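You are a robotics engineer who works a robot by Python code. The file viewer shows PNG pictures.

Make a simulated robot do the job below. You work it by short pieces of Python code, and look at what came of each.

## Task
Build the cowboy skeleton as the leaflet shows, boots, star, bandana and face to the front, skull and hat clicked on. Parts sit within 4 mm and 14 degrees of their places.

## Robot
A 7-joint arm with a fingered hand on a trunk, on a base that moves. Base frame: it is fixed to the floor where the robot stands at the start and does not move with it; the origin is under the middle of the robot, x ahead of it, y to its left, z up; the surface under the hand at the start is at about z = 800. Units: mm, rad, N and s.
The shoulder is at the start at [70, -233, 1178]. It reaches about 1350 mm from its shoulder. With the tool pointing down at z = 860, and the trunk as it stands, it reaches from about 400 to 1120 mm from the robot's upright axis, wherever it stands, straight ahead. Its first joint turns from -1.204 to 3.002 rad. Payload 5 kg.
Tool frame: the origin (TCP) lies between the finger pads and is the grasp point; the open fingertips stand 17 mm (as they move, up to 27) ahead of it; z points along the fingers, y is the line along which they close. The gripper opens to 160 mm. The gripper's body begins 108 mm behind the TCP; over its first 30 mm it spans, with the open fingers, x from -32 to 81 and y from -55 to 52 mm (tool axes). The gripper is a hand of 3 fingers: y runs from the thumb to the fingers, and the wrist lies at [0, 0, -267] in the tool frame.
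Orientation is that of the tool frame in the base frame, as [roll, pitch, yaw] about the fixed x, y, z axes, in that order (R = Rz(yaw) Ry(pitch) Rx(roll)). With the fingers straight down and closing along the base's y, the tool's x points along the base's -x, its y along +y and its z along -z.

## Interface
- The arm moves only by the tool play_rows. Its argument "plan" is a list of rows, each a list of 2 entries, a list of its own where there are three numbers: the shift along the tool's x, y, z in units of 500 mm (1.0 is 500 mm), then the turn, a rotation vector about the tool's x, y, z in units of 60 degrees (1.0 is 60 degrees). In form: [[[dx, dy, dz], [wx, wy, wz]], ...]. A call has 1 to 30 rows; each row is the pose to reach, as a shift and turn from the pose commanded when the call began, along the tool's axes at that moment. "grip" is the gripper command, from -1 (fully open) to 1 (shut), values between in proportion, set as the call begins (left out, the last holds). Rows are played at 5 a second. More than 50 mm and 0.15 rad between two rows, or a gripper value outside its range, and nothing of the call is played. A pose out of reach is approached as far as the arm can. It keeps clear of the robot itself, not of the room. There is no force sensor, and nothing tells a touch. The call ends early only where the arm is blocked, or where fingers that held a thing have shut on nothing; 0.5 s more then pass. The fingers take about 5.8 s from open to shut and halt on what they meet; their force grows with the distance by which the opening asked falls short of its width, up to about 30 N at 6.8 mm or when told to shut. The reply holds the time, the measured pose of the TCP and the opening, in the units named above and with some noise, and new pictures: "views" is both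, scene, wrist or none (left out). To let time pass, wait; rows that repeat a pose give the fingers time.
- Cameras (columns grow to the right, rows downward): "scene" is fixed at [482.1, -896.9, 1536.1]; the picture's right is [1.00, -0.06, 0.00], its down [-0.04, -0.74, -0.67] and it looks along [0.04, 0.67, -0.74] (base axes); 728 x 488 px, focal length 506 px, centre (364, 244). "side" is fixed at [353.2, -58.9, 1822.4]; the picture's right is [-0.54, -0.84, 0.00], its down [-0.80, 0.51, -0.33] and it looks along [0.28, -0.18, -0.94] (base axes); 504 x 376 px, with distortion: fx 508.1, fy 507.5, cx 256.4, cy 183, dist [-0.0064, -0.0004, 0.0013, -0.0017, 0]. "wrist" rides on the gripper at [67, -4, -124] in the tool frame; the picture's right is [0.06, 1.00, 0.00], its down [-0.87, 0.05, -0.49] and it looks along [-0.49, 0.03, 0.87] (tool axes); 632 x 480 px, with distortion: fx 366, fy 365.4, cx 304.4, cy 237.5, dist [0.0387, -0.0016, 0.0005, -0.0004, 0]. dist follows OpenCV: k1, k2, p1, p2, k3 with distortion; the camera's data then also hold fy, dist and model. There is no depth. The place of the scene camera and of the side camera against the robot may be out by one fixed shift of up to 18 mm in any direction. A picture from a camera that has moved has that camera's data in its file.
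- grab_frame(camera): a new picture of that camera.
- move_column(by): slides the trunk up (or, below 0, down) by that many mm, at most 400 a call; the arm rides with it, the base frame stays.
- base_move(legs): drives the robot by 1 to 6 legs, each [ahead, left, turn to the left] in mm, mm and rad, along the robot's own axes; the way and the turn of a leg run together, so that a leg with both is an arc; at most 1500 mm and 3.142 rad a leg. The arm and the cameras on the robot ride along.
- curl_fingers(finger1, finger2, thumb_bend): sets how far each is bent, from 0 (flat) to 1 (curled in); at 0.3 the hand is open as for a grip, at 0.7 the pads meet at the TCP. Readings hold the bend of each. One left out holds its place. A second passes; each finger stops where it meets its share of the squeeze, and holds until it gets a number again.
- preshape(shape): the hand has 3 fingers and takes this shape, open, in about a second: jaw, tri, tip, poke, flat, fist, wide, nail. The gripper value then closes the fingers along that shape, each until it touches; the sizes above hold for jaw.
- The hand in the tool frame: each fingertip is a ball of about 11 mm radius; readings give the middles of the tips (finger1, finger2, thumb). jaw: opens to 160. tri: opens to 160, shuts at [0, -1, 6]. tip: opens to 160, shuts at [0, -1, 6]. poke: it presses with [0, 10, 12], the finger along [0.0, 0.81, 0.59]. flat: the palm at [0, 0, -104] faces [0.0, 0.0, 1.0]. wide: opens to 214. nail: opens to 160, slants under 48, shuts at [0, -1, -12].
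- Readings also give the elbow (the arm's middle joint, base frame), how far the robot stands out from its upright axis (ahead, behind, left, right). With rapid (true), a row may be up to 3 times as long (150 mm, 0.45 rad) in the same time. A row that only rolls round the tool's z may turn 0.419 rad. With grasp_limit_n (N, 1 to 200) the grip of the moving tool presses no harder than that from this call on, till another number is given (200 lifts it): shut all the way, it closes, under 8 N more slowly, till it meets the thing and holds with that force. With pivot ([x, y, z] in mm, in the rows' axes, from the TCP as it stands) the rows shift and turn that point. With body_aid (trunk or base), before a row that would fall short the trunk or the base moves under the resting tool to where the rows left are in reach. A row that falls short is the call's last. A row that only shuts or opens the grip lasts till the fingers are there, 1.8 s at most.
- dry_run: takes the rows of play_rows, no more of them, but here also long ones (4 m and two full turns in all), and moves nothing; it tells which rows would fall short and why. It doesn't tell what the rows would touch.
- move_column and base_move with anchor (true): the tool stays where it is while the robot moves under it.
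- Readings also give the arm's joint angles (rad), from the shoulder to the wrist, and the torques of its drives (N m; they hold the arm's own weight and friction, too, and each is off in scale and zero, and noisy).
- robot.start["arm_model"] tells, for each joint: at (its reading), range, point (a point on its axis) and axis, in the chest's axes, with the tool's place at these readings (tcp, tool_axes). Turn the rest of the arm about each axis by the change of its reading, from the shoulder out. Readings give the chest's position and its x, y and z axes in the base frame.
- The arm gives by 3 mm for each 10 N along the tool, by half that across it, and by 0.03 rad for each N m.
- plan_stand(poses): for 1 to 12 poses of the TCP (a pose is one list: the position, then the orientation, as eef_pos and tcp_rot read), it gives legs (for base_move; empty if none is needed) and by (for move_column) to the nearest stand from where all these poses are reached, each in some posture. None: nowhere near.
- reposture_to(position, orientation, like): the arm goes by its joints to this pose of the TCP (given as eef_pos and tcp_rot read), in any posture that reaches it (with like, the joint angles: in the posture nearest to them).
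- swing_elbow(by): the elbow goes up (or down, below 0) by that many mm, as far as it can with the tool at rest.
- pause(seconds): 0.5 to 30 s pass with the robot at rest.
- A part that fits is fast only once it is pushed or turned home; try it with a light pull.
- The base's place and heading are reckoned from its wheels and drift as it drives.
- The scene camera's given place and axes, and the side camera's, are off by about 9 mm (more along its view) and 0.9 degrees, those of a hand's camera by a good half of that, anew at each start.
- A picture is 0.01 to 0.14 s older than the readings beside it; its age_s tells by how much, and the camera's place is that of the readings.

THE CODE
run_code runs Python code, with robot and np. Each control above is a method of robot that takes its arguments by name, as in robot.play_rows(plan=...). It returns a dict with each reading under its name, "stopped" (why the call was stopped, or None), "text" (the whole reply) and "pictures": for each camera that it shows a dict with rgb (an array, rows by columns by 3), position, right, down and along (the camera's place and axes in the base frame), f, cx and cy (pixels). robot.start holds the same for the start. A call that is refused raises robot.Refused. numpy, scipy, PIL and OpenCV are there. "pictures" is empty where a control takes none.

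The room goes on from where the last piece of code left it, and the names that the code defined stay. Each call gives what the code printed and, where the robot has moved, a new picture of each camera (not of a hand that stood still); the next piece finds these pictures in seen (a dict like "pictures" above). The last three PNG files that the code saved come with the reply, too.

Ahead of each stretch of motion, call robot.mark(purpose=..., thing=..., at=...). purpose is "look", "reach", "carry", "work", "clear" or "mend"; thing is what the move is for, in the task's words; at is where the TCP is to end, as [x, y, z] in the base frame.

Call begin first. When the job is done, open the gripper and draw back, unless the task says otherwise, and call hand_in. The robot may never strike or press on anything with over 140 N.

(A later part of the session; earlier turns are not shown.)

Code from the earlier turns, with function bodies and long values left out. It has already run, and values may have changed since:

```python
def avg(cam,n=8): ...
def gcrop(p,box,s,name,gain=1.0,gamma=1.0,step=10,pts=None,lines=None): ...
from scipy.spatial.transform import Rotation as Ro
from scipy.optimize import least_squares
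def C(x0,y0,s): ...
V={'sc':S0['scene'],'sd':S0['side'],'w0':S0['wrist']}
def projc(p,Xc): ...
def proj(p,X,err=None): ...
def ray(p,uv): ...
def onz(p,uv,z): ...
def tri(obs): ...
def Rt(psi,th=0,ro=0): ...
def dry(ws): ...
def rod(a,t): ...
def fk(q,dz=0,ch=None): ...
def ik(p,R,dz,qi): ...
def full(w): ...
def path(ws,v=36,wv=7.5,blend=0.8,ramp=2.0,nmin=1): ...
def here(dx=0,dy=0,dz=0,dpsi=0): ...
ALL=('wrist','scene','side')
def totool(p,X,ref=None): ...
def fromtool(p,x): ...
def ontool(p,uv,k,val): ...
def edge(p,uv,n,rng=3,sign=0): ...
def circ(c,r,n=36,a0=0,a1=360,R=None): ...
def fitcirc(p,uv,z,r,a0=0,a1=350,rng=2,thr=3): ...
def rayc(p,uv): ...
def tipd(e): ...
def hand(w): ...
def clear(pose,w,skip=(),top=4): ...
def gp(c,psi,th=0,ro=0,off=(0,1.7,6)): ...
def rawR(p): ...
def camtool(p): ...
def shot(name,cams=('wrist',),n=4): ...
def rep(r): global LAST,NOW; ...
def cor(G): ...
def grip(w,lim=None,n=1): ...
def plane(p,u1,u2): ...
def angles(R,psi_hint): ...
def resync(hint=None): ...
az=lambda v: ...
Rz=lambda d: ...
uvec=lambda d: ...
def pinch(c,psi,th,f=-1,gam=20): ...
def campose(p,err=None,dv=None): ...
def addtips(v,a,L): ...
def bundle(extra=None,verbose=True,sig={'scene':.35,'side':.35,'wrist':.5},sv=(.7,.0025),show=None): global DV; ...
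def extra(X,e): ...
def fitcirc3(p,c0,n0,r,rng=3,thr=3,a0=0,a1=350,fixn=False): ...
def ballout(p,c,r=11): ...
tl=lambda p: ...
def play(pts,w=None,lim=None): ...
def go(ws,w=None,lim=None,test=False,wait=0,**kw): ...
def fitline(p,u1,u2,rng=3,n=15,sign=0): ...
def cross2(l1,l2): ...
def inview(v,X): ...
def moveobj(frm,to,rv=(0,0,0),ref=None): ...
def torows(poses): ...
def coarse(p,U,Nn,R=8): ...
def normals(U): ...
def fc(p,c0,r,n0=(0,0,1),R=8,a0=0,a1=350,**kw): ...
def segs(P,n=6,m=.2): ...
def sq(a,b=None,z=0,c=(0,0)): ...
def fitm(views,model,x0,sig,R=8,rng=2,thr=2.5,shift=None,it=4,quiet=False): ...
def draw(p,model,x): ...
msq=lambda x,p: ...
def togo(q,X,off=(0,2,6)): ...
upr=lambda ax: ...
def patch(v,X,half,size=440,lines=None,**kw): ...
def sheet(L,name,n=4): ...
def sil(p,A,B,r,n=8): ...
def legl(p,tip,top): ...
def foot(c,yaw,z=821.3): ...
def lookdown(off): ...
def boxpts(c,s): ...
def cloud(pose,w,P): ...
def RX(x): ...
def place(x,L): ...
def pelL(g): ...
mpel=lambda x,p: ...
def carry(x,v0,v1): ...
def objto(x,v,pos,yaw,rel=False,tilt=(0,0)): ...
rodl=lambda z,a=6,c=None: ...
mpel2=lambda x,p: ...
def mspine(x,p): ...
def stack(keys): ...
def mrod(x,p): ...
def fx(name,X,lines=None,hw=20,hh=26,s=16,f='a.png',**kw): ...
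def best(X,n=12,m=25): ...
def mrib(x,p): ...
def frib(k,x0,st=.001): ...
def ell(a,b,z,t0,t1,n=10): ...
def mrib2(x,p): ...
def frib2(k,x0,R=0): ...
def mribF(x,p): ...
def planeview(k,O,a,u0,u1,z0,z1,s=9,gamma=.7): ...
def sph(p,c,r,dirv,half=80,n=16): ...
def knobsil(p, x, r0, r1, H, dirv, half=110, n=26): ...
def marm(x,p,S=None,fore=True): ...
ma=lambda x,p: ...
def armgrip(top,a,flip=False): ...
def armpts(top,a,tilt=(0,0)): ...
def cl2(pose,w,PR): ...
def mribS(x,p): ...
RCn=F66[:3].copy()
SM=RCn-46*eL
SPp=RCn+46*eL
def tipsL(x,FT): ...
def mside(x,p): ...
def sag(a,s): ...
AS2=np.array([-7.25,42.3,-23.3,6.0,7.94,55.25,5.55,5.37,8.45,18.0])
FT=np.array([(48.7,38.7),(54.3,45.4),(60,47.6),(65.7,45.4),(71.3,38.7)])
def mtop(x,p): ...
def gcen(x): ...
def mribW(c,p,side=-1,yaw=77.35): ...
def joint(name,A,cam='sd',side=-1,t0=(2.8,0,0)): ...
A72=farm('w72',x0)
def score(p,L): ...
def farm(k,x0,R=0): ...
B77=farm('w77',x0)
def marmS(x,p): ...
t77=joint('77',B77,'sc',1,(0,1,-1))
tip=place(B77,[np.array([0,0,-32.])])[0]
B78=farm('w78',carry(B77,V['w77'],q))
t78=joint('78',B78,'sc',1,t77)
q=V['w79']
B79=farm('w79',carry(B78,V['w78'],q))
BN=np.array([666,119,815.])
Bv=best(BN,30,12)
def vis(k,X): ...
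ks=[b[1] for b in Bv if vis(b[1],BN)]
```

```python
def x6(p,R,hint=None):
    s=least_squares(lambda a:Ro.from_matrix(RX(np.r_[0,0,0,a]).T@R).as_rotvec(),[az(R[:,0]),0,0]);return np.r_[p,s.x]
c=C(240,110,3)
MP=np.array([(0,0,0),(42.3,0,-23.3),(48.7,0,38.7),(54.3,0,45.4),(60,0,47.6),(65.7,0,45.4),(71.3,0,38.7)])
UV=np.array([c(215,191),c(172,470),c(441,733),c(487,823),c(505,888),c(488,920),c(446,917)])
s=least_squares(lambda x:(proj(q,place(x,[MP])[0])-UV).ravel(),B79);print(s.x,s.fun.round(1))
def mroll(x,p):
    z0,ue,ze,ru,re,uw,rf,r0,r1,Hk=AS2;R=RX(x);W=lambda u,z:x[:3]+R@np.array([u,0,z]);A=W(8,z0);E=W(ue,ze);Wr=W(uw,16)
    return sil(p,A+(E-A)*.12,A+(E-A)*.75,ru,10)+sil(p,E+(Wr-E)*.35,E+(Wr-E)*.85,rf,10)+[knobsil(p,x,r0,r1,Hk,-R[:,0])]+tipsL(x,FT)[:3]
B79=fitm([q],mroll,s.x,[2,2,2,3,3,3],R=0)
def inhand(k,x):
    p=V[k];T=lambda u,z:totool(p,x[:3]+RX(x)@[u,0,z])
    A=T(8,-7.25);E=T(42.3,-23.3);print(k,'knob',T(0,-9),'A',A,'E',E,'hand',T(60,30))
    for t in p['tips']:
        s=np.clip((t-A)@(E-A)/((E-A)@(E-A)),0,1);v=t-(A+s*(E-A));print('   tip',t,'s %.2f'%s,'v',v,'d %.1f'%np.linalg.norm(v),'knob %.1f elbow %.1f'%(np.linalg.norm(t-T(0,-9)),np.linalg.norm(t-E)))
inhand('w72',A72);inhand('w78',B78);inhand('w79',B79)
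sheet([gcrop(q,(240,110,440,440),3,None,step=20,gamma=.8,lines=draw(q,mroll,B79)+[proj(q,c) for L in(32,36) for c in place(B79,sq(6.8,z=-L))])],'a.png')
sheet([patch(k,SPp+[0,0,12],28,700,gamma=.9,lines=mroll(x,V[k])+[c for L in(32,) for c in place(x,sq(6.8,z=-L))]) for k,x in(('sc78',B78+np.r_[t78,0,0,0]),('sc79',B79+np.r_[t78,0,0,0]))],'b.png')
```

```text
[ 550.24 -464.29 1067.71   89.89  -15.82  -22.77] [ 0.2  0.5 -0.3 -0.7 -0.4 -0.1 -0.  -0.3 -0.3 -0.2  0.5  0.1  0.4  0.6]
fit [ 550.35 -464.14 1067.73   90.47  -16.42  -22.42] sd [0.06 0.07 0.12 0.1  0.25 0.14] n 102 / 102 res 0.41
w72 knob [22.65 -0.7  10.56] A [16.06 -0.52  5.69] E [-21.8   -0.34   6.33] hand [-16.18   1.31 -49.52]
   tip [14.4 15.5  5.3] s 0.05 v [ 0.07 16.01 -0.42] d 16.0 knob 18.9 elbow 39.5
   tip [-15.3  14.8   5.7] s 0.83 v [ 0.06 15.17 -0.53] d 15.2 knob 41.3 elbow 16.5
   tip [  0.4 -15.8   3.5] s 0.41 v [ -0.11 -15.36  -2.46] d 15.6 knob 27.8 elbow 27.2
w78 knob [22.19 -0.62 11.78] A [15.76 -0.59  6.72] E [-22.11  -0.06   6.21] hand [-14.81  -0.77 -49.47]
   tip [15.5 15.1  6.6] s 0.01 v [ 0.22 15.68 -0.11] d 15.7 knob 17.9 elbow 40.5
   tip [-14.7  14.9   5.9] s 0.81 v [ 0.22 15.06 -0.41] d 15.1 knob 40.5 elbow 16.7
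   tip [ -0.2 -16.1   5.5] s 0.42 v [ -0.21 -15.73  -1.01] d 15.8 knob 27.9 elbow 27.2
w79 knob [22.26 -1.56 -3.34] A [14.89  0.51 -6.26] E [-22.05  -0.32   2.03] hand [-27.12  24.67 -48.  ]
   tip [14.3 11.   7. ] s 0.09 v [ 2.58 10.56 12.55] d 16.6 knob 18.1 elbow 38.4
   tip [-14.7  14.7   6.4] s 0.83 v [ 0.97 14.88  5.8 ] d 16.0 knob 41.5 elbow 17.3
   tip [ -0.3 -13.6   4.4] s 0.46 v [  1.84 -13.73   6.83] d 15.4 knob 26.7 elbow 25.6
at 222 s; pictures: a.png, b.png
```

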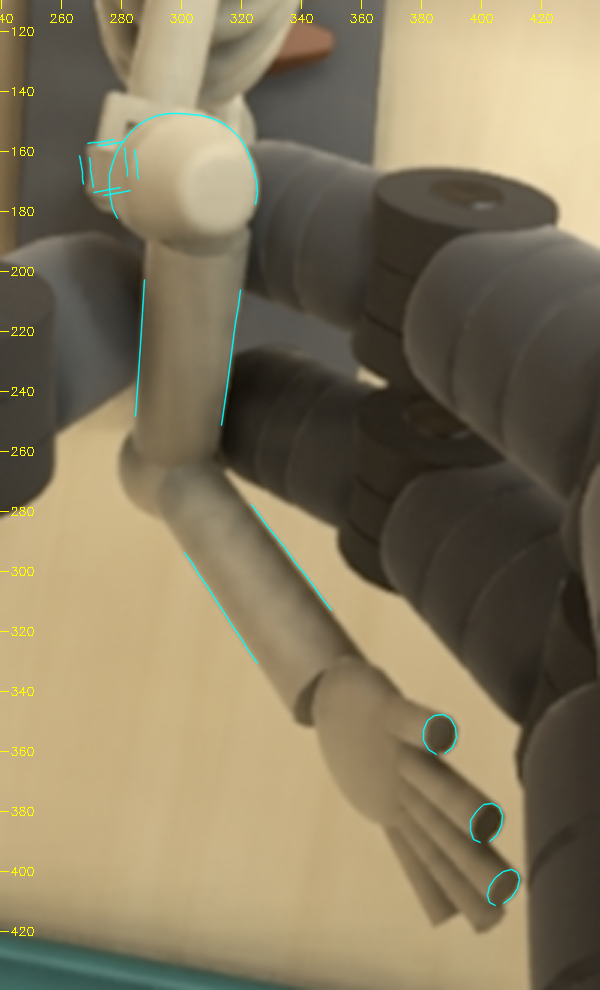

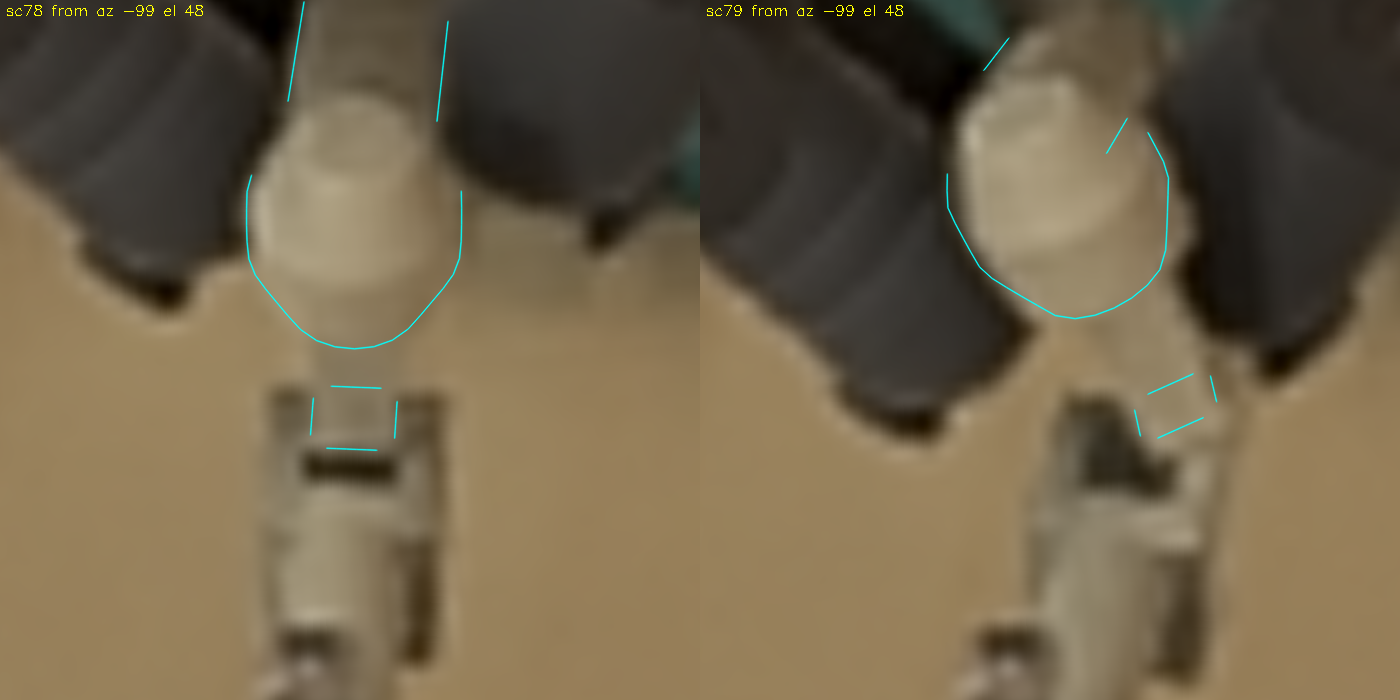

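```python
robot.mark(purpose='mend',thing='second arm',at=[float(a) for a in here(0,0,5)[:3]])
go([here(0,0,5)],v=2.5)
shot('80',ALL);q=V['w80']
B80=fitm([q],mroll,carry(B79,V['w79'],q),[2,2,2,3,3,3],R=0,rng=3);print(carry(B79,V['w79'],q));inhand('w80',B80)
sheet([gcrop(V[k],(240,110,440,440),3,None,step=20,gamma=.8,lines=draw(V[k],mroll,y)) for k,y in(('w79',B79),('w80',B80))],'a.png')
sheet([patch(k,SPp+[0,0,12],28,600,gamma=.9) for k in('sc79','sc80')],'b.png')
```

```text
t 223.4 stop None tcp [ 555.7 -448.7 1051.1] d [-0.47  1.7   0.05] drot [-0.01 -0.3   0.19] w 7.5 meas-cam [ 1.2 -0.4 -0.1]
  tips [[13.6, 14.1, 6.0], [-14.7, 14.7, 6.4], [0.1, -16.1, 4.5]] q [1.941, 0.752, -2.468, 2.154, -1.356, -0.15, -0.044] tq [43.72, -8.03, 11.83, 2.25, -1.75, -0.06, -0.12] chest [5.2, -6.3, 1519.0]
fit [ 548.01 -464.15 1070.44   86.22  -15.5   -27.18] sd [0.12 0.27 0.41 0.67 1.36 0.4 ] n 40 / 102 res 0.78
[ 549.61 -464.58 1071.83   90.41  -16.42  -22.36]
w80 knob [21.43 -0.52 -2.53] A [14.11  1.11 -5.81] E [-23.06  -3.27  -0.07] hand [-27.15  24.23 -48.87]
   tip [13.6 14.1  6. ] s 0.02 v [ 0.26 13.08 11.69] d 17.5 knob 18.7 elbow 41.0
   tip [-14.7  14.7   6.4] s 0.75 v [-0.77 16.89  7.88] d 18.7 knob 40.2 elbow 20.9
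   tip [  0.1 -16.1   4.5] s 0.46 v [  2.98 -15.21   7.69] d 17.3 knob 27.3 elbow 26.9
at 224 s; pictures: scene, wrist, side, a.png, b.png
```

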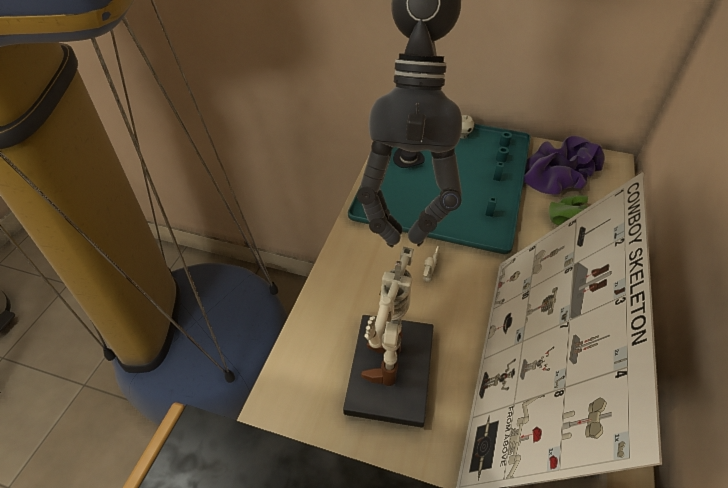

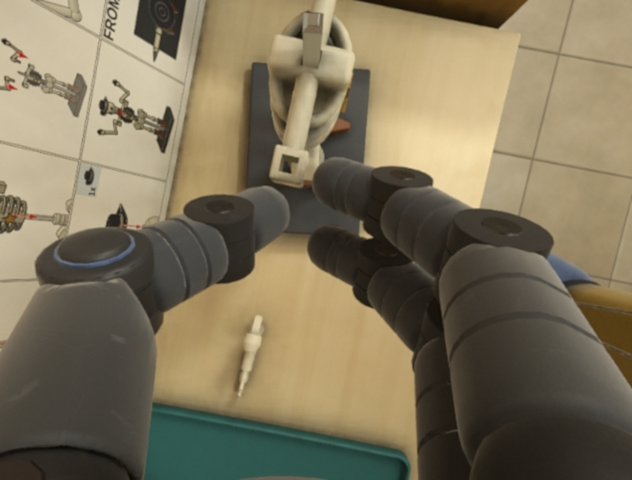

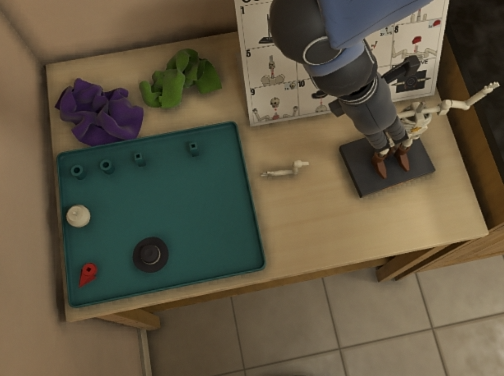

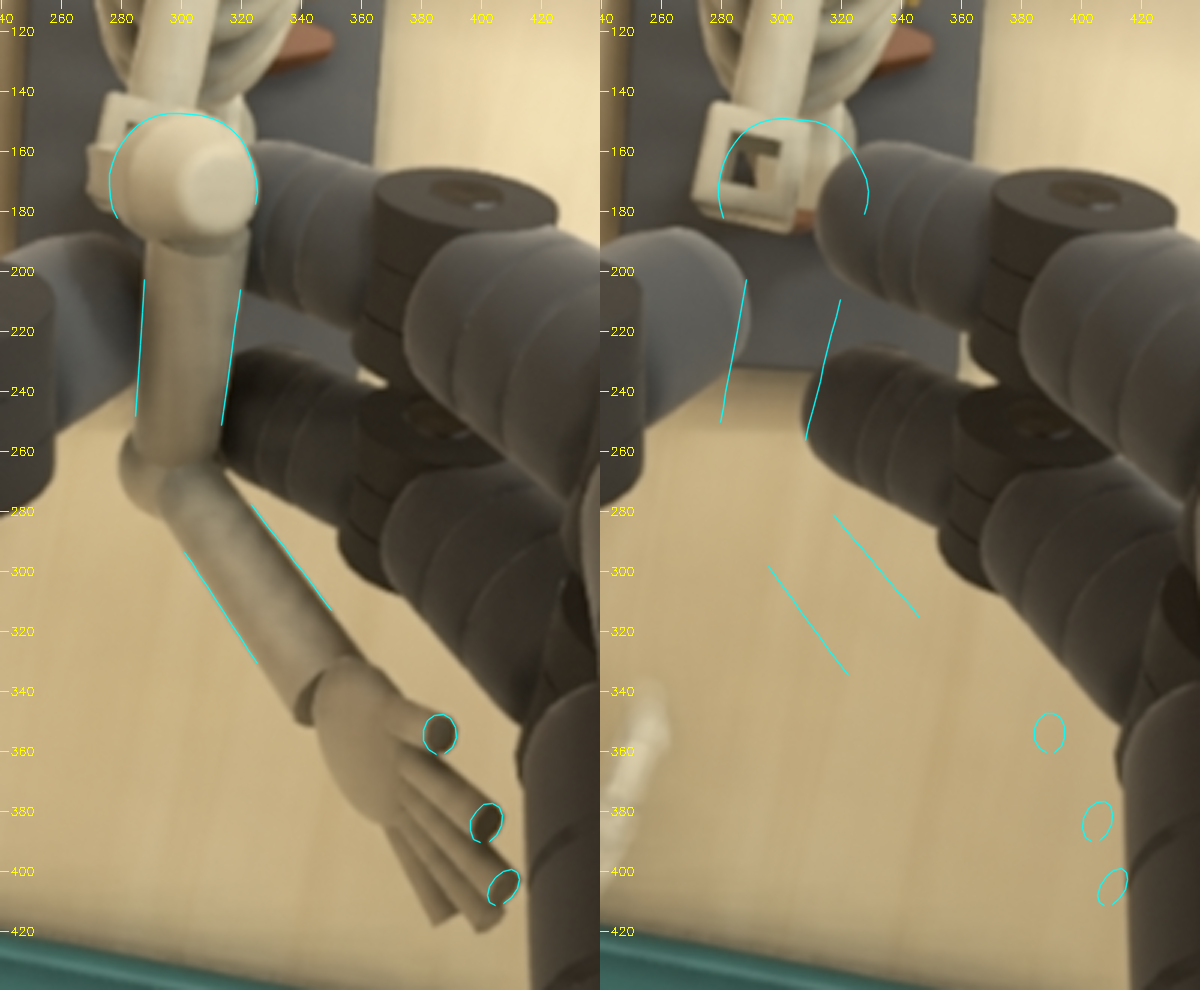

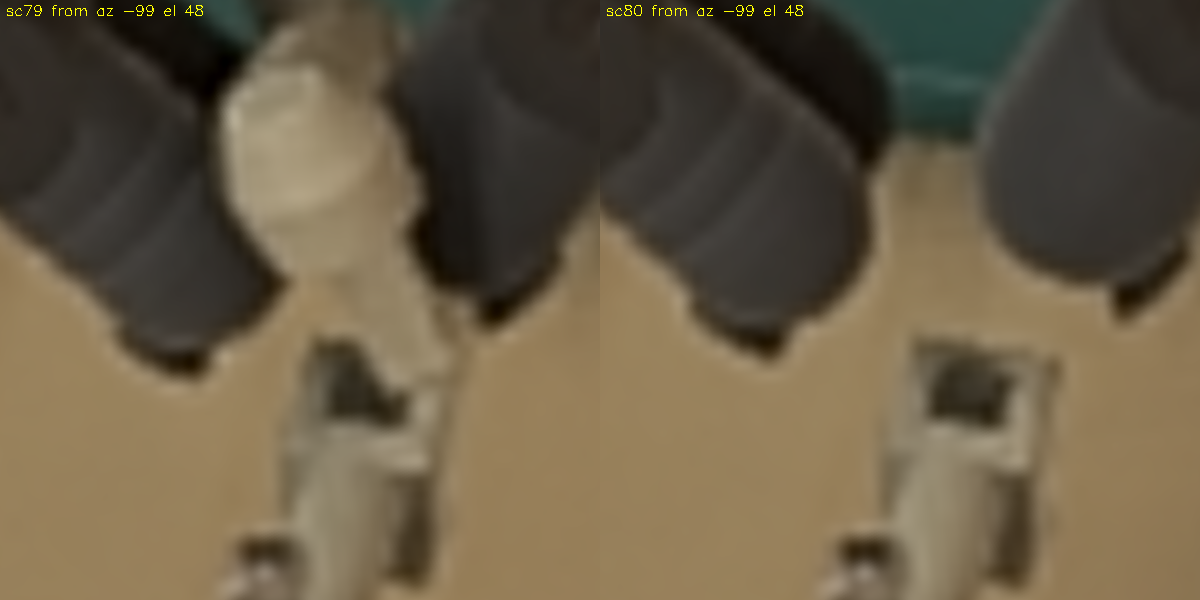

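```python
import time;time.sleep(1.5)
shot('81',ALL);q=V['w81']
gcrop(q,(0,0,632,480),2,'a.png',step=50)
gcrop(V['sc81'],(330,200,530,360),6,'b.png',step=20)
gcrop(V['sd81'],(220,100,400,240),6,'c.png',step=20)
```

```text
at 224 s; pictures: a.png, b.png, c.png
```

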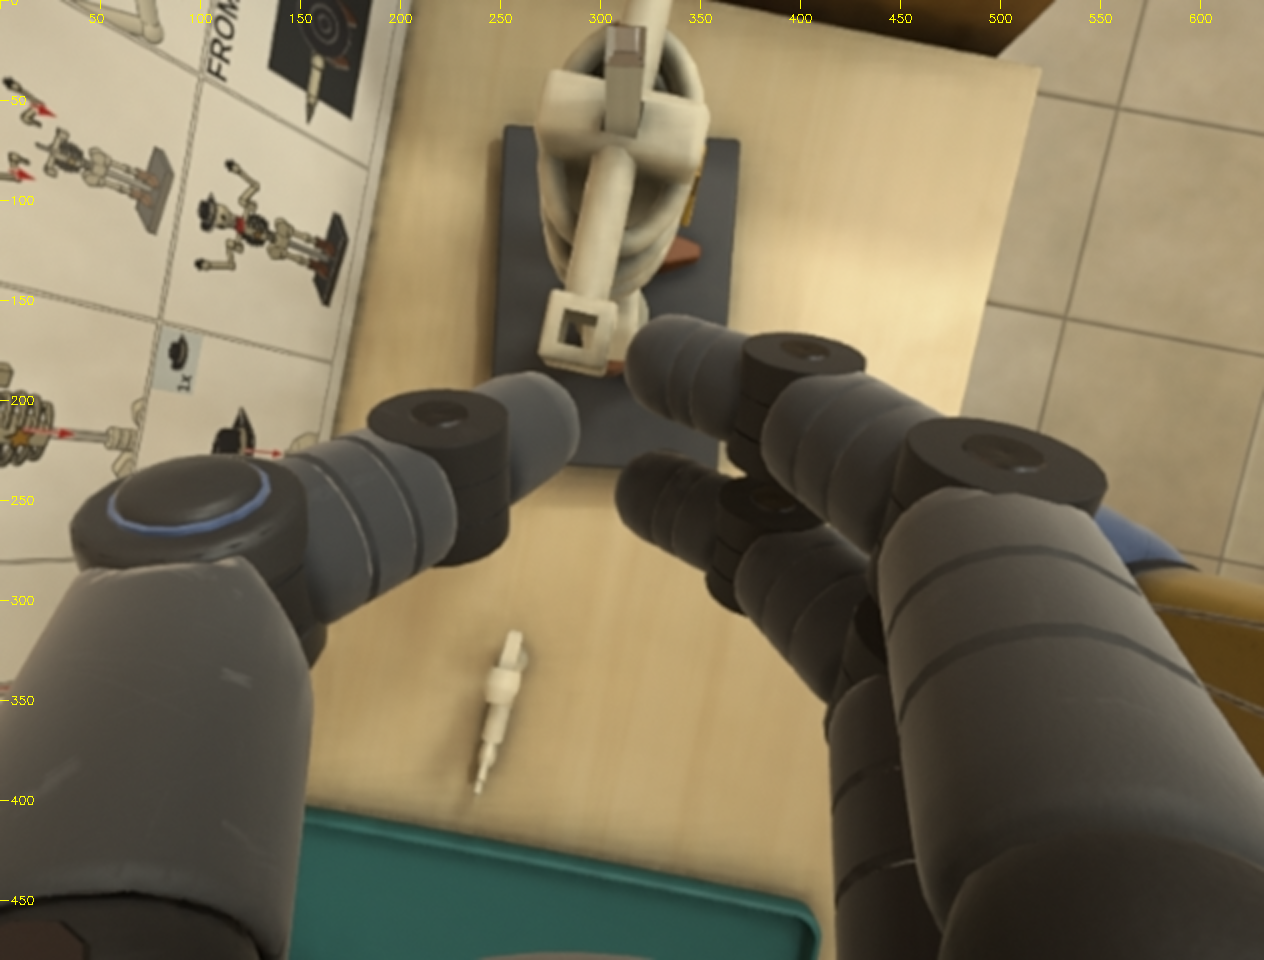

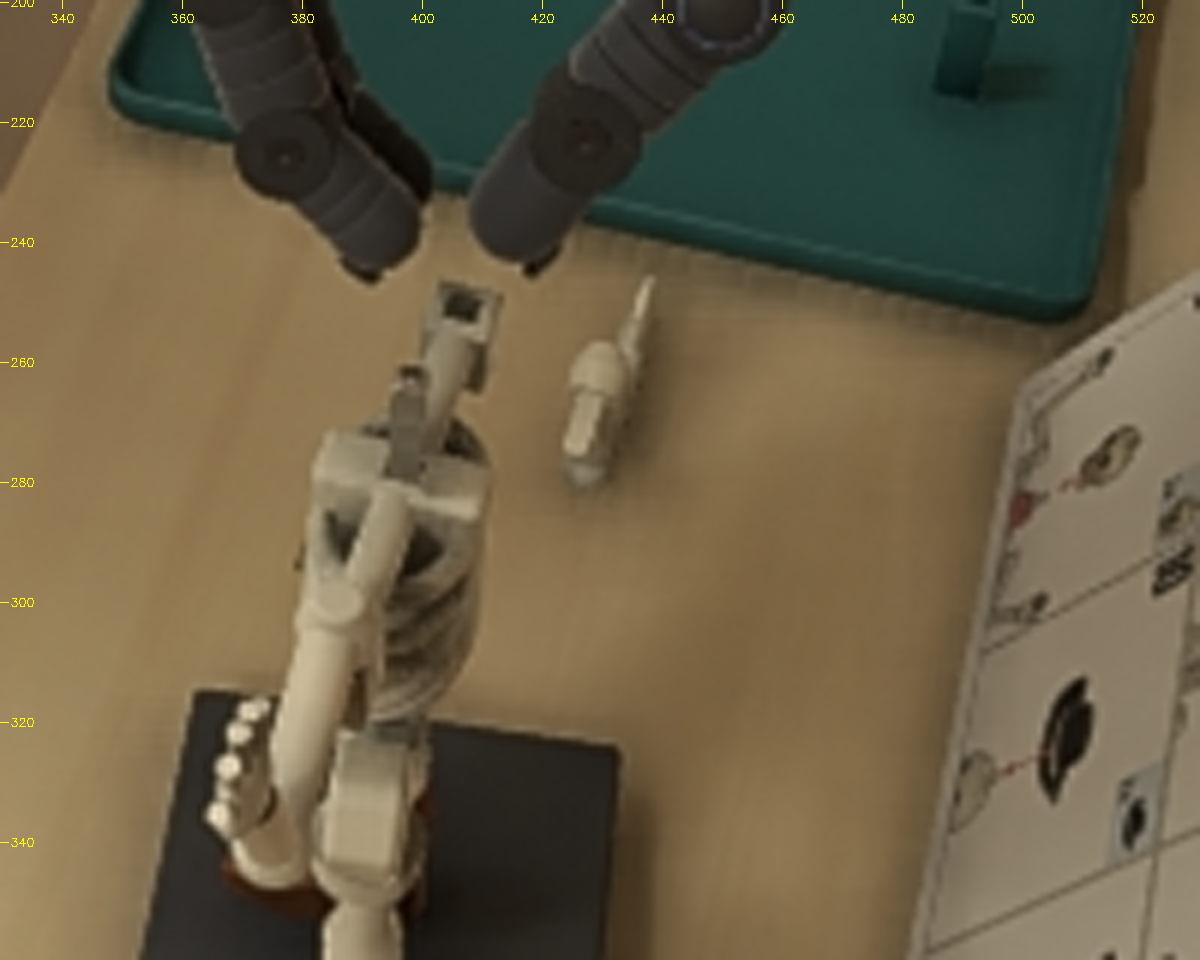

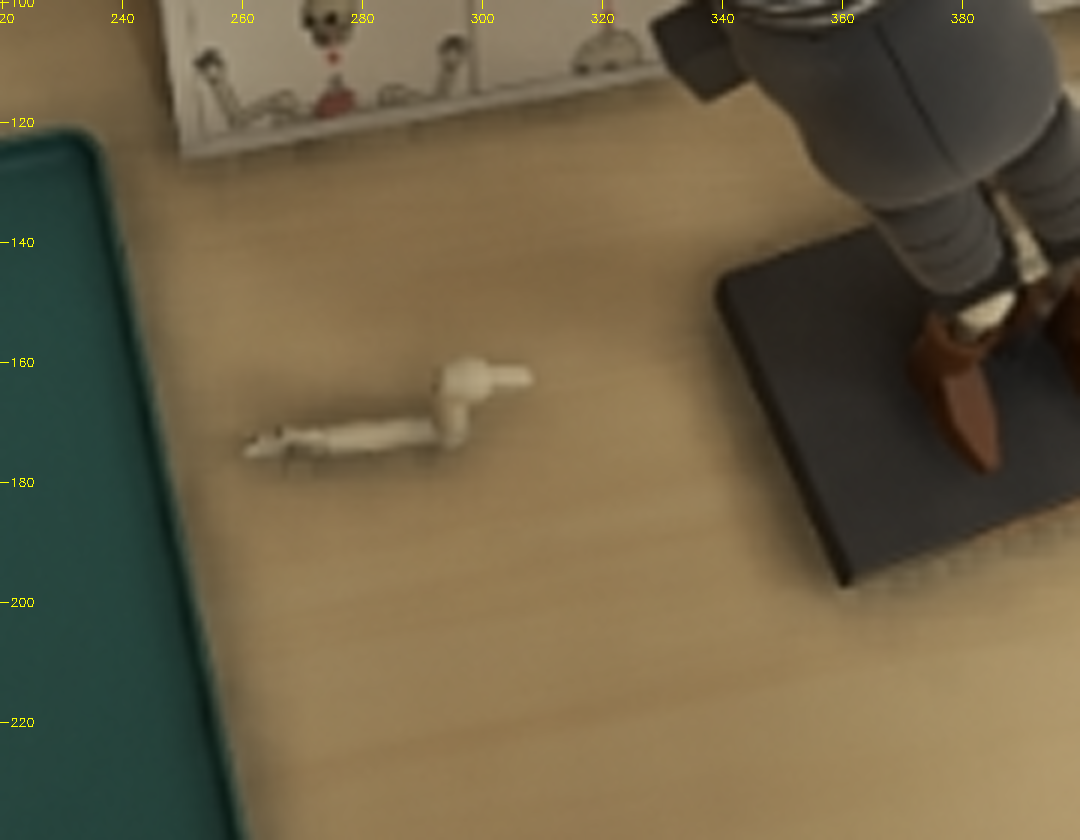

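```python
cs=C(330,200,6);cd=C(220,100,6)
obs={'w81':{(0,-9):(251,341.5),(0,-32):(257,317.5),(60,47.6):(238,396.5)},'sc81':{(0,-9):cs(598,370),(42.3,-23.3):cs(586,466),(0,-32):cs(578,445)},'sd81':{(0,-9):cd(468,380),(0,-32):cd(530,377),(42.3,-23.3):cd(447,428),(60,47.6):cd(245,453)}}
def Ron(a,b,c): # forearm azimuth a, pitch b, roll c
    return Rz(a)@Ro.from_euler('x',c,degrees=True).as_matrix()@Ro.from_euler('y',b,degrees=True).as_matrix()
def f(x):
    R=Ron(*x[3:]);return np.concatenate([proj(V[k],x[:3]+R@[u,0,z])-np.array(uv) for k in obs for (u,z),uv in obs[k].items()])
s=least_squares(f,[630,-340,855,65,108,0]);print(s.x,s.fun.round(1))
def mlie(x,p):
    R=Ron(*x[3:6]);z0,ue,ze,ru,re,uw,rf,r0,r1,Hk=AS2;W=lambda u,z:x[:3]+R@np.array([u,0,z]);A=W(8,z0);E=W(ue,ze);Wr=W(uw,16)
    rv=Ro.align_vectors([R[:,2]],[[0,0,1]])[0];y=np.r_[x[:3],az(rv.inv().apply(R[:,0])),np.degrees(rv.as_rotvec()[:2])]
    L=sil(p,E+(Wr-E)*.55,E+(Wr-E)*.92,rf,8)+sil(p,W(0,-21),W(0,-30),3.6,6)+[knobsil(p,y,r0,r1,Hk,-R[:,1],45,12)]
    if p['cam']=='side':L+=sil(p,A+(E-A)*.4,A+(E-A)*.6,ru,4)+sil(p,E+(Wr-E)*.2,E+(Wr-E)*.5,rf,6)+[sph(p,E,re,R@[.3,0.6,-1],45,8)]
    else:L+=[knobsil(p,y,r0,r1,Hk,R[:,1],45,12)]
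    if p['cam']=='scene':L+=[sph(p,E,re,np.array([0,0,-1.]),70,12)]
    return L
ks=['w81','sc81','sd81']
L81=fitm([V[k] for k in ks[1:]],mlie,s.x,[2,2,2,3,3,3],R=0)
L81w=fitm([V['w81']],mlie,L81,[2,2,.1,3,.1,3],R=3)
sheet([patch(k,L81[:3]+[5,12,-25],52,600,lines=mlie(L81w if k[0]=='w' else L81,V[k])) for k in ks],'a.png')
RL=Ron(*L81[3:]);print([(L81[:3]+RL@[u,0,z]).round(1) for u,z in((42.3,-23.3),(55.25,16),(71.3,38.7),(0,-32))])
```

```text
[ 626.63 -332.5   855.22   66.64   69.36   -0.66] [-0.3 -0.2 -0.  -0.2  0.4  0.1 -0.1  0.3  0.2 -0.3 -0.4 -0.2 -0.5  0.2 -0.9  0.5  0.6 -0.3  0.4 -0.8]
fit [ 626.83 -332.65  857.98   67.27   67.91   -0.75] sd [0.36 0.58 0.42 0.6  0.88 0.63] n 132 / 132 res 0.55
fit [ 626.04 -334.14  857.98   66.05   67.91    0.12] sd [0.24 0.35 0.1  0.42 0.1  0.48] n 52 / 52 res 0.31
[array([ 625.2, -338.1,  810. ]), array([ 641.1, -300. ,  812.8]), array([ 651.7, -275.1,  806.5]), array([ 615.5, -360.1,  846. ])]
at 224 s; pictures: a.png
```

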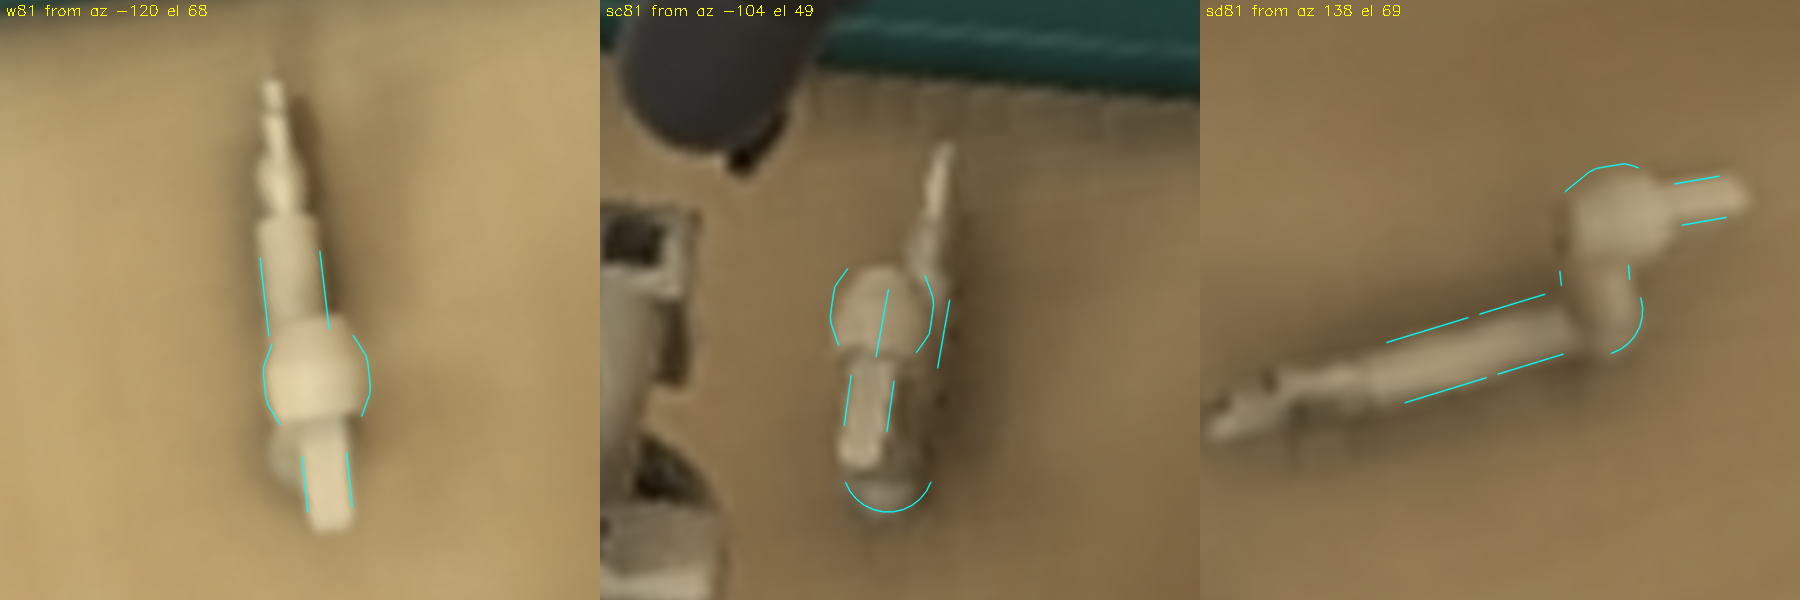

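```python
L0=np.array([626.6,-332.6,856.2,66.7,69.0,0]);RL=Ron(*L0[3:])
Ept=np.array([42.3,-23.3]);du=np.array([8,-7.25])-Ept;du/=np.linalg.norm(du);df=np.array([55.25,16])-Ept;df/=np.linalg.norm(df)
nu=np.array([du[1],-du[0]]);nf=np.array([-df[1],df[0]])
def vgrip(al,a,c):
    ex=np.array([-np.cos(np.radians(al)),np.sin(np.radians(al))])
    T=np.linalg.solve([nu,nf],[a,c+15*ex@nf]);return Ept+T,ex,(T+15*ex)@nu,(T+15*ex)@du,(T-15*ex)@df
for al in(-5,-10,-15,-20,-25):
    dd=15*np.sin(np.radians(25-al));g,ex,b,s1,s2=vgrip(al,dd*.38,2.5)
    c=L0[:3]+RL@[g[0],0,g[1]];G=gp(c,246.7,-(69+al),-1,(0,-0.3,5))
    X,r,nm=hand(30);Xw=G[:3]+X@Rt(*G[3:]).T;lo={}
    for x_,r_,n_ in zip(Xw,r,nm):lo[n_]=min(lo.get(n_,1e4),round(x_[2]-r_,1))
    print(al,'grip',g.round(1),'b %.1f s1 %.1f s2 %.1f'%(b,s1,s2),G.round(1),{k:float(lo[k]) for k in('f-15d','box','palm','wrist')})
    for qi in([1.94,.75,-2.47,2.15,-1.35,-.15,0],[1.2,.2,-2.0,1.8,-1.2,-1.,0.5]):
        qq,e=ik(G[:3],Rt(*G[3:]),330,np.array(qi));print('   ',qq.round(2),round(e,1),'elbow',fk(qq,330)[2][3].round())
    go([here(15,45,15),G+[0,0,90,0,0,0],G],test=True)
p=V['sd81'];print([onz(p,uv,812).round() for uv in((238,130),(249,182),(260,238))])
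```

```text
-5 grip [ 28.3 -13.6] b -4.7 s1 29.7 s2 10.7 [ 627.2 -330.7  827.1  246.7  -64.    -1. ] {'f-15d': 800.1, 'box': 831.4, 'palm': 852.5, 'wrist': 899.1}
    [ 1.44  0.11 -2.57  1.37 -1.47  0.19  0.09] 61.4 elbow [ 621. -275. 1403.]
    [ 1.44  0.11 -2.57  1.37 -1.47  0.19  0.09] 61.4 elbow [ 621. -275. 1403.]
12 rows: would fall short: row 7, 8, 9, 10, 11, 12 (row 7: joint 3, 5 at its end (1 is at the shoulder); short by 19.0 mm and 0.105 rad; no clear posture reaches the last pose from here; it does with the base 0.0 mm ahead and 200.0 to the left; it does with the tool turned by [0.244, -0.105, 0.0] rad about the base axes; with body_aid the robot looks for a place from which the rows are in reach)
-10 grip [ 29.  -13.5] b -5.4 s1 28.5 s2 12.3 [ 627.2 -330.6  826.9  246.7  -59.    -1. ] {'f-15d': 800.2, 'box': 842.8, 'palm': 862.7, 'wrist': 919.4}
    [ 1.44  0.11 -2.57  1.36 -1.47  0.19  0.08] 35.5 elbow [ 622. -274. 1404.]
    [ 1.44  0.11 -2.57  1.36 -1.47  0.19  0.08] 35.5 elbow [ 622. -274. 1404.]
11 rows: would fall short: row 7, 8, 9, 10, 11 (row 7: joint 3, 5 at its end (1 is at the shoulder); short by 22.0 mm and 0.105 rad; no clear posture reaches the last pose from here; it does with the base 0.0 mm ahead and 200.0 to the left; it does with the tool turned by [0.209, 0.017, -0.157] rad about the base axes; with body_aid the robot looks for a place from which the rows are in reach)
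-15 grip [ 29.7 -13.4] b -6.0 s1 27.1 s2 13.7 [ 627.3 -330.5  826.6  246.7  -54.    -1. ] {'f-15d': 800.2, 'box': 853.8, 'palm': 872.3, 'wrist': 938.5}
    [ 1.44  0.11 -2.57  1.36 -1.47  0.2   0.07] 9.6 elbow [ 622. -273. 1405.]
    [ 1.44  0.11 -2.57  1.36 -1.47  0.2   0.07] 9.6 elbow [ 622. -273. 1405.]
11 rows: would fall short: row 8, 9 (row 8: joint 3, 5 at its end (1 is at the shoulder); short by 10.0 mm and 0.052 rad; no clear posture reaches the last pose from here; it does with the base 100.0 mm ahead and 0.0 to the left; it does with the tool turned by [0.209, 0.017, -0.157] rad about the base axes; with body_aid the robot looks for a place from which the rows are in reach)
-20 grip [ 30.5 -13.3] b -6.6 s1 25.5 s2 15.1 [ 627.3 -330.4  826.2  246.7  -49.    -1. ] {'f-15d': 800.2, 'box': 864.5, 'palm': 881.1, 'wrist': 956.3}
    [ 1.47  0.13 -2.57  1.4  -1.41  0.19  0.09] 0.1 elbow [ 623. -286. 1421.]
    [ 1.47  0.13 -2.57  1.4  -1.41  0.19  0.09] 0.1 elbow [ 623. -286. 1421.]
11 rows: every row is in reach
-25 grip [ 31.4 -13.4] b -7.1 s1 23.7 s2 16.3 [ 627.3 -330.5  825.7  246.7  -44.    -1. ] {'f-15d': 800.2, 'box': 874.5, 'palm': 889.2, 'wrist': 972.7}
    [ 1.5   0.19 -2.54  1.47 -1.35  0.14  0.11] 0.0 elbow [ 622. -316. 1439.]
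    [ 1.5   0.19 -2.54  1.47 -1.35  0.14  0.11] 0.0 elbow [ 622. -316. 1439.]
11 rows: every row is in reach
[array([ 767., -286.,  812.]), array([ 653., -243.,  812.]), array([ 540., -198.,  812.])]
at 224 s; pictures: scene, wrist, side
```

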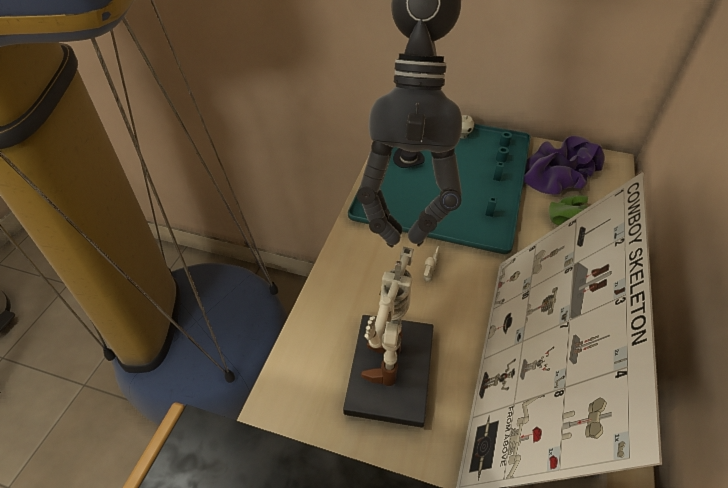

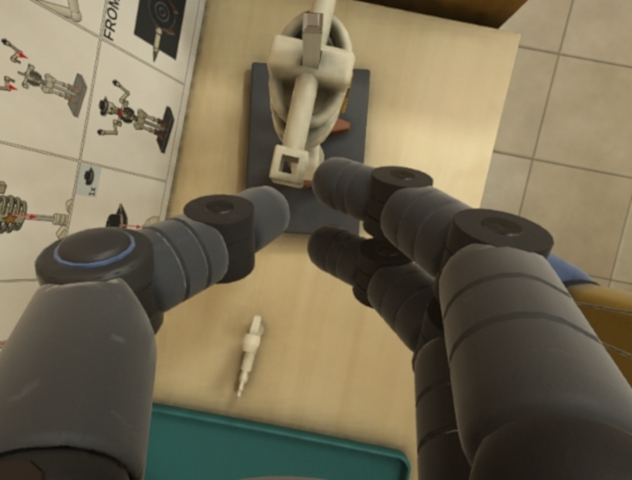

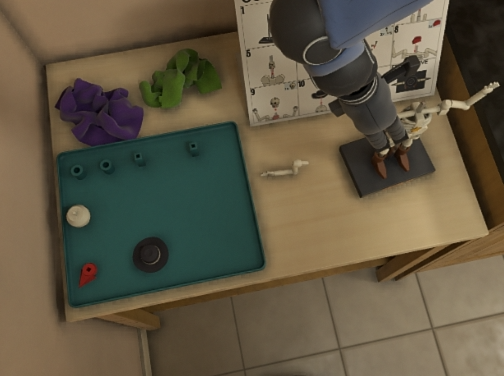

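```python
from scipy.optimize import minimize
def contact(P,sgn):
    best=None
    for a,b,r in((Ept,np.array([8,-7.25]),6),(Ept,np.array([55.25,16]),5.5),(np.array([0,-9.]),np.array([0,-9.01]),8.5)):
        s=np.clip((P-a)@(b-a)/((b-a)@(b-a)),0,1);v=P-(a+s*(b-a));R=r+10
        if v@v<R*R:
            y=np.sqrt(R*R-v@v)
            if best is None or y>best[0]:n=-np.array([v[0],sgn*y,v[1]])/R;best=(y,np.array([P[0],sgn*y,P[1]])+10*n,n)
    return best
def mu(al,g):
    ex=np.array([-np.cos(np.radians(al)),np.sin(np.radians(al))])
    Cn=[contact(g,-1),contact(g+15*ex,1),contact(g-15*ex,1)]
    G=np.hstack([np.vstack([np.eye(3),np.cross(c[1],np.eye(3)).T]) for c in Cn]);Aq=np.vstack([G,np.eye(9)[1]]);b=np.r_[np.zeros(6),4]
    f0=np.linalg.lstsq(Aq,b,rcond=None)[0];N=np.linalg.svd(Aq)[2][7:].T
    def m(z):
        F=(f0+N@z).reshape(3,3);return max(np.linalg.norm(f-(f@c[2])*c[2])/max(f@c[2],1e-3) for f,c in zip(F,Cn))
    s=minimize(m,[0,0],method='Nelder-Mead');return round(s.fun,2),[round(c[0],1) for c in Cn]
for al in(-10,-19):
    for c_ in(0,3,4,5):
        print(al,c_,[(a,)+mu(al,vgrip(al,a,c_)[0]) for a in(2,3,4,5,6)])
for dz in(360,250,150,50):
    G=gp(L0[:3]+RL@[29,0,-13.5],246.7,-59,-1,(0,-0.3,5));print(dz,[ (qq.round(2),round(e,1)) for qq,e in [ik(G[:3],Rt(*G[3:]),dz,np.array([1.44,.11,-2.5,1.4,-1.4,.2,0]))]])
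```

```text
-10 0 [(2, np.float64(0.71), [np.float64(15.9), np.float64(14.6), np.float64(15.5)]), (3, np.float64(0.65), [np.float64(15.7), np.float64(15.0), np.float64(15.5)]), (4, np.float64(0.6), [np.float64(15.5), np.float64(15.3), np.float64(15.5)]), (5, np.float64(0.65), [np.float64(15.2), np.float64(15.6), np.float64(15.5)]), (6, np.float64(0.75), [np.float64(14.8), np.float64(15.8), np.float64(15.5)])]
-10 3 [(2, np.float64(0.69), [np.float64(15.9), np.float64(14.6), np.float64(15.2)]), (3, np.float64(0.62), [np.float64(15.7), np.float64(15.0), np.float64(15.2)]), (4, np.float64(0.57), [np.float64(15.5), np.float64(15.3), np.float64(15.2)]), (5, np.float64(0.62), [np.float64(15.2), np.float64(15.6), np.float64(15.2)]), (6, np.float64(0.72), [np.float64(14.8), np.float64(15.8), np.float64(15.2)])]
-10 4 [(2, np.float64(0.68), [np.float64(15.9), np.float64(14.6), np.float64(15.0)]), (3, np.float64(0.62), [np.float64(15.7), np.float64(15.0), np.float64(15.0)]), (4, np.float64(0.56), [np.float64(15.5), np.float64(15.3), np.float64(15.0)]), (5, np.float64(0.61), [np.float64(15.2), np.float64(15.6), np.float64(15.0)]), (6, np.float64(0.71), [np.float64(14.8), np.float64(15.8), np.float64(15.0)])]
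-10 5 [(2, np.float64(0.68), [np.float64(15.9), np.float64(14.6), np.float64(14.7)]), (3, np.float64(0.61), [np.float64(15.7), np.float64(15.0), np.float64(14.7)]), (4, np.float64(0.55), [np.float64(15.5), np.float64(15.3), np.float64(14.7)]), (5, np.float64(0.6), [np.float64(15.2), np.float64(15.6), np.float64(14.7)]), (6, np.float64(0.7), [np.float64(14.8), np.float64(15.8), np.float64(14.7)])]
-19 0 [(2, np.float64(0.84), [np.float64(15.9), np.float64(13.6), np.float64(15.5)]), (3, np.float64(0.77), [np.float64(15.7), np.float64(14.2), np.float64(15.5)]), (4, np.float64(0.71), [np.float64(15.5), np.float64(14.6), np.float64(15.5)]), (5, np.float64(0.65), [np.float64(15.2), np.float64(15.0), np.float64(15.5)]), (6, np.float64(0.71), [np.float64(14.8), np.float64(15.4), np.float64(15.5)])]
-19 3 [(2, np.float64(0.81), [np.float64(15.9), np.float64(13.6), np.float64(15.2)]), (3, np.float64(0.74), [np.float64(15.7), np.float64(14.2), np.float64(15.2)]), (4, np.float64(0.68), [np.float64(15.5), np.float64(14.6), np.float64(15.2)]), (5, np.float64(0.62), [np.float64(15.2), np.float64(15.0), np.float64(15.2)]), (6, np.float64(0.68), [np.float64(14.8), np.float64(15.4), np.float64(15.2)])]
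-19 4 [(2, np.float64(0.8), [np.float64(15.9), np.float64(13.6), np.float64(15.0)]), (3, np.float64(0.73), [np.float64(15.7), np.float64(14.2), np.float64(15.0)]), (4, np.float64(0.67), [np.float64(15.5), np.float64(14.6), np.float64(15.0)]), (5, np.float64(0.61), [np.float64(15.2), np.float64(15.0), np.float64(15.0)]), (6, np.float64(0.67), [np.float64(14.8), np.float64(15.4), np.float64(15.0)])]
-19 5 [(2, np.float64(0.8), [np.float64(15.9), np.float64(13.6), np.float64(14.7)]), (3, np.float64(0.72), [np.float64(15.7), np.float64(14.2), np.float64(14.7)]), (4, np.float64(0.67), [np.float64(15.5), np.float64(14.6), np.float64(14.7)]), (5, np.float64(0.61), [np.float64(15.2), np.float64(15.0), np.float64(14.7)]), (6, np.float64(0.66), [np.float64(14.8), np.float64(15.4), np.float64(14.7)])]
360 [(array([ 1.39,  0.1 , -2.57,  1.29, -1.47,  0.18,  0.06]), np.float64(33.8))]
250 [(array([ 1.58,  0.13, -2.57,  1.54, -1.47,  0.24,  0.13]), np.float64(39.7))]
150 [(array([ 1.76,  0.15, -2.57,  1.71, -1.47,  0.31,  0.16]), np.float64(44.4))]
50 [(array([ 1.94,  0.15, -2.57,  1.85, -1.47,  0.4 ,  0.16]), np.float64(48.8))]
at 224 s; pictures: none, as the robot has not moved
```

```python
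PEG=33.5
def armcurves(p,P,R,peg=None):
    peg=peg or PEG
    z0,ue,ze,ru,re,uw,rf,r0,r1,Hk=AS2;W=lambda u,z:P+R@np.array([u,0,z]);A=W(8,z0);E=W(ue,ze);Wr=W(uw,16)
    rv=Ro.align_vectors([R[:,2]],[[0,0,1]])[0];y=np.r_[P,az(rv.inv().apply(R[:,0])),np.degrees(rv.as_rotvec()[:2])]
    L=[('ua',c) for c in sil(p,A+(E-A)*.08,A+(E-A)*.8,ru,14)]+[('fa',c) for c in sil(p,E+(Wr-E)*.2,E+(Wr-E)*.93,rf,14)]
    L+=[('el',sph(p,E,re,R[:,1],175,30)),('kn',knobsil(p,y,r0,r1,Hk,R[:,1],175,40))]+[('ft',c) for c in tipsL(y,FT)]
    v=R.T@(campose(p)[0]-W(0,-26));cs=np.array([(a,b,0) for a in(3.4,-3.4) for b in(3.4,-3.4)]);s=cs@np.cross([0,0,1],v)/np.linalg.norm((v-cs)[:,:2],axis=1)
    L+=[('pg',P+(cs[i]+np.linspace(-19,-peg+2.5,8)[:,None]*np.array([0,0,1.]))@R.T) for i in(s.argmin(),s.argmax())]
    O=[('ua',A,E,ru),('fa',E,Wr,rf),('el',E,E+1e-3,re),('kn',W(0,-8),W(0,-10),8.5),('pg',W(0,-18),W(0,-peg+3),4.2),('ft',W(58,21),W(59,30),6.5)]
    return L,O
def handcaps(p):
    if p['cam']!='wrist' and 'tips' not in p:return []
    O=[]
    for t in p['tips']:
        d=abs(t[1])-33
        if t[1]>0:S=[t,(t[0],50+d*.85,-15),(t[0],60+d*.45,-54),(t[0],40,-112)];r=[11.5,12,13]
        else:S=[t,(0,-43-d*.85,-17),(0,-64-d*.45,-55),(0,-42,-112)];r=[12,14,16]
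        S=[fromtool(p,s) for s in S];O+=[('rb',a,b,rr) for a,b,rr in zip(S,S[1:],r)]
    if p['cam']!='wrist':
        O+=[('rb',fromtool(p,a),fromtool(p,b),r) for a,b,r in(((0,-25,-136),(0,25,-136),34),((0,0,-150),(0,0,-350),42),((-42,0,-128),(-42,0,-165),14),((35,-4,-140),(72,-4,-135),15))]
    return O
def raydist(o,X,a,b):
    d=X-o;D=np.linalg.norm(d,axis=1);d=d/D[:,None];S=a+(b-a)*np.linspace(0,1,40)[:,None]-o
    t=d@S.T;r=np.sqrt(np.maximum((S*S).sum(1)[None]-t*t,0));i=r.argmin(1);return r.min(1),t[np.arange(len(X)),i]-D
def fit6(views,curves,P,R,sp=(3,3,3),sr=4,rng=3,coarseR=0,quiet=False,thr=2.0,it=5):
    P=np.array(P,float);x=np.zeros(6);sig=np.r_[sp,[sr]*3] if np.isscalar(sr) else np.r_[sp,sr]
    pose=lambda x:(P+x[:3],Ro.from_rotvec(np.radians(x[3:])).as_matrix()@R)
    def pts(x):
        out=[]
        for p in views:
            L,O=curves(p,*pose(x));o=campose(p)[0];H=handcaps(p)
            for nm,c in L:
                ok=np.ones(len(c),bool)
                for n2,a,b,r in O+H:
                    if n2==nm:continue
                    d,t=raydist(o,c,a,b);ok&=~((d<r+.4)&((t<3)|((t<14)&(n2!='rb'))))
                U=proj(p,c);ok&=(U[:,0]>2)&(U[:,1]>2)&(U[:,0]<p['rgb'].shape[1]-3)&(U[:,1]<p['rgb'].shape[0]-3);out.append((p,U,normals(U),ok,c))
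        return out
    if coarseR:
        o=pts(x);s=coarse(views[0],np.vstack([a[1][a[3]] for a in o]),np.vstack([a[2][a[3]] for a in o]),coarseR);P=onz(views[0],proj(views[0],P)+s,P[2])
    mk=lambda x:np.vstack([proj(p,np.vstack([c for _,c in curves(p,*pose(x))[0]])) for p in views])
    for i in range(it):
        Q=[];NN=[];ok=[]
        for p,U,Nn,k,_ in pts(x):
            for u,n,kk in zip(U,Nn,k):
                e,m=edge(p,u,n,rng if i<it-2 else 1.3) if kk else (u,0);Q.append(e);NN.append(n);ok.append(m>thr)
        Q=np.array(Q);NN=np.array(NN);ok=np.array(ok)
        def f(x):
            d=((mk(x)-Q)*NN).sum(1)[ok]/.5;return np.r_[np.sign(d)*np.sqrt(np.log1p(d*d)),x/sig]
        s=least_squares(f,x,x_scale=np.minimum(sig,1),max_nfev=15);x=s.x
    d=((mk(x)-Q)*NN).sum(1)[ok];sc=np.exp(-d*d/.6).sum()
    if not quiet:print('fit6',pose(x)[0],'drot',x[3:],'sd',np.sqrt(np.diag(np.linalg.inv(s.jac.T@s.jac))),'n',ok.sum(),'res',np.median(abs(d)).round(2),'score',sc.round())
    fit6.score=sc;fit6.pts=[(a[0],a[4][a[3]]) for a in pts(x)]
    return pose(x)
def dots(p): return [np.array([c,c+1e-2]) for pp,cc in fit6.pts if pp is p for c in cc]
Pf,Rf=fit6([V['sc81'],V['sd81']],armcurves,L0[:3],RL,rng=2)
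sheet([patch(k,Pf+[5,12,-25],52,700,lines=dots(V[k])) for k in('sc81','sd81')],'a.png')
print('az',az(Rf[:,2]),'pitch',np.degrees(np.arccos(Rf[2,2])),'roll',np.degrees(np.arcsin(Rf[2,1])),'elbow',Pf+Rf@[42.3,0,-23.3])
GU=np.array([27.8,0,-16.5]);G=pinch(Pf+Rf@GU,az(Rf[:,2])+180,-46,-1,22);print(G)
Rp=Rz(71.5);Pp=RCn+46*Rp[:,0]+[0,0,18];Q=Rp@Rf.T;PL=np.r_[Pp+Q@(G[:3]-Pf),angles(Q@Rt(*G[3:]),[270,20,0])];print(PL)
ws=[here(15,45,15),G+[0,0,60,0,0,0],G,G+[0,0,60,0,0,0],PL+[10,40,50,0,0,0],PL+[0,0,25,0,0,0],PL]
go(ws,test=True);print(clear(PL,8),clear(PL,72),cl2(PL,72,armpts(RCn-46*Rp[:,0]+[0,0,18],251)),cl2(G,72,(Pf+(armpts(np.zeros(3),0)[0])@Rf.T,armpts(np.zeros(3),0)[1])))
```

```text
fit6 [ 626.85 -333.18  857.96] drot [ 1.56 -0.41  0.59] sd [0.23 0.33 0.37 0.42 0.43 0.3 ] n 308 res 0.65 score 152.0
az 67.19676852285134 pitch 67.40492511699475 roll 0.2363447598755283 elbow [ 624.64 -337.95  809.96]
[ 626.94 -339.19  834.86  277.38  -41.83  -21.2 ]
[ 564.85 -455.71 1039.92  274.7    19.78    8.35]
24 rows: every row is in reach
[(-17.9, 'rib', 'f15d'), (21.8, 'ribtop', 'f15d'), (22.7, 'rod', 'f15m'), (82.6, 'legP', 'f15d')] [(8.2, 'rib', 'f15d'), (26.6, 'ribtop', 'f15d'), (35.7, 'rod', 'f15m'), (81.2, 'legP', 'f15d')] (59.0, 'cam') (19.6, 'f15d')
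at 224 s; pictures: scene, wrist, side, a.png
```

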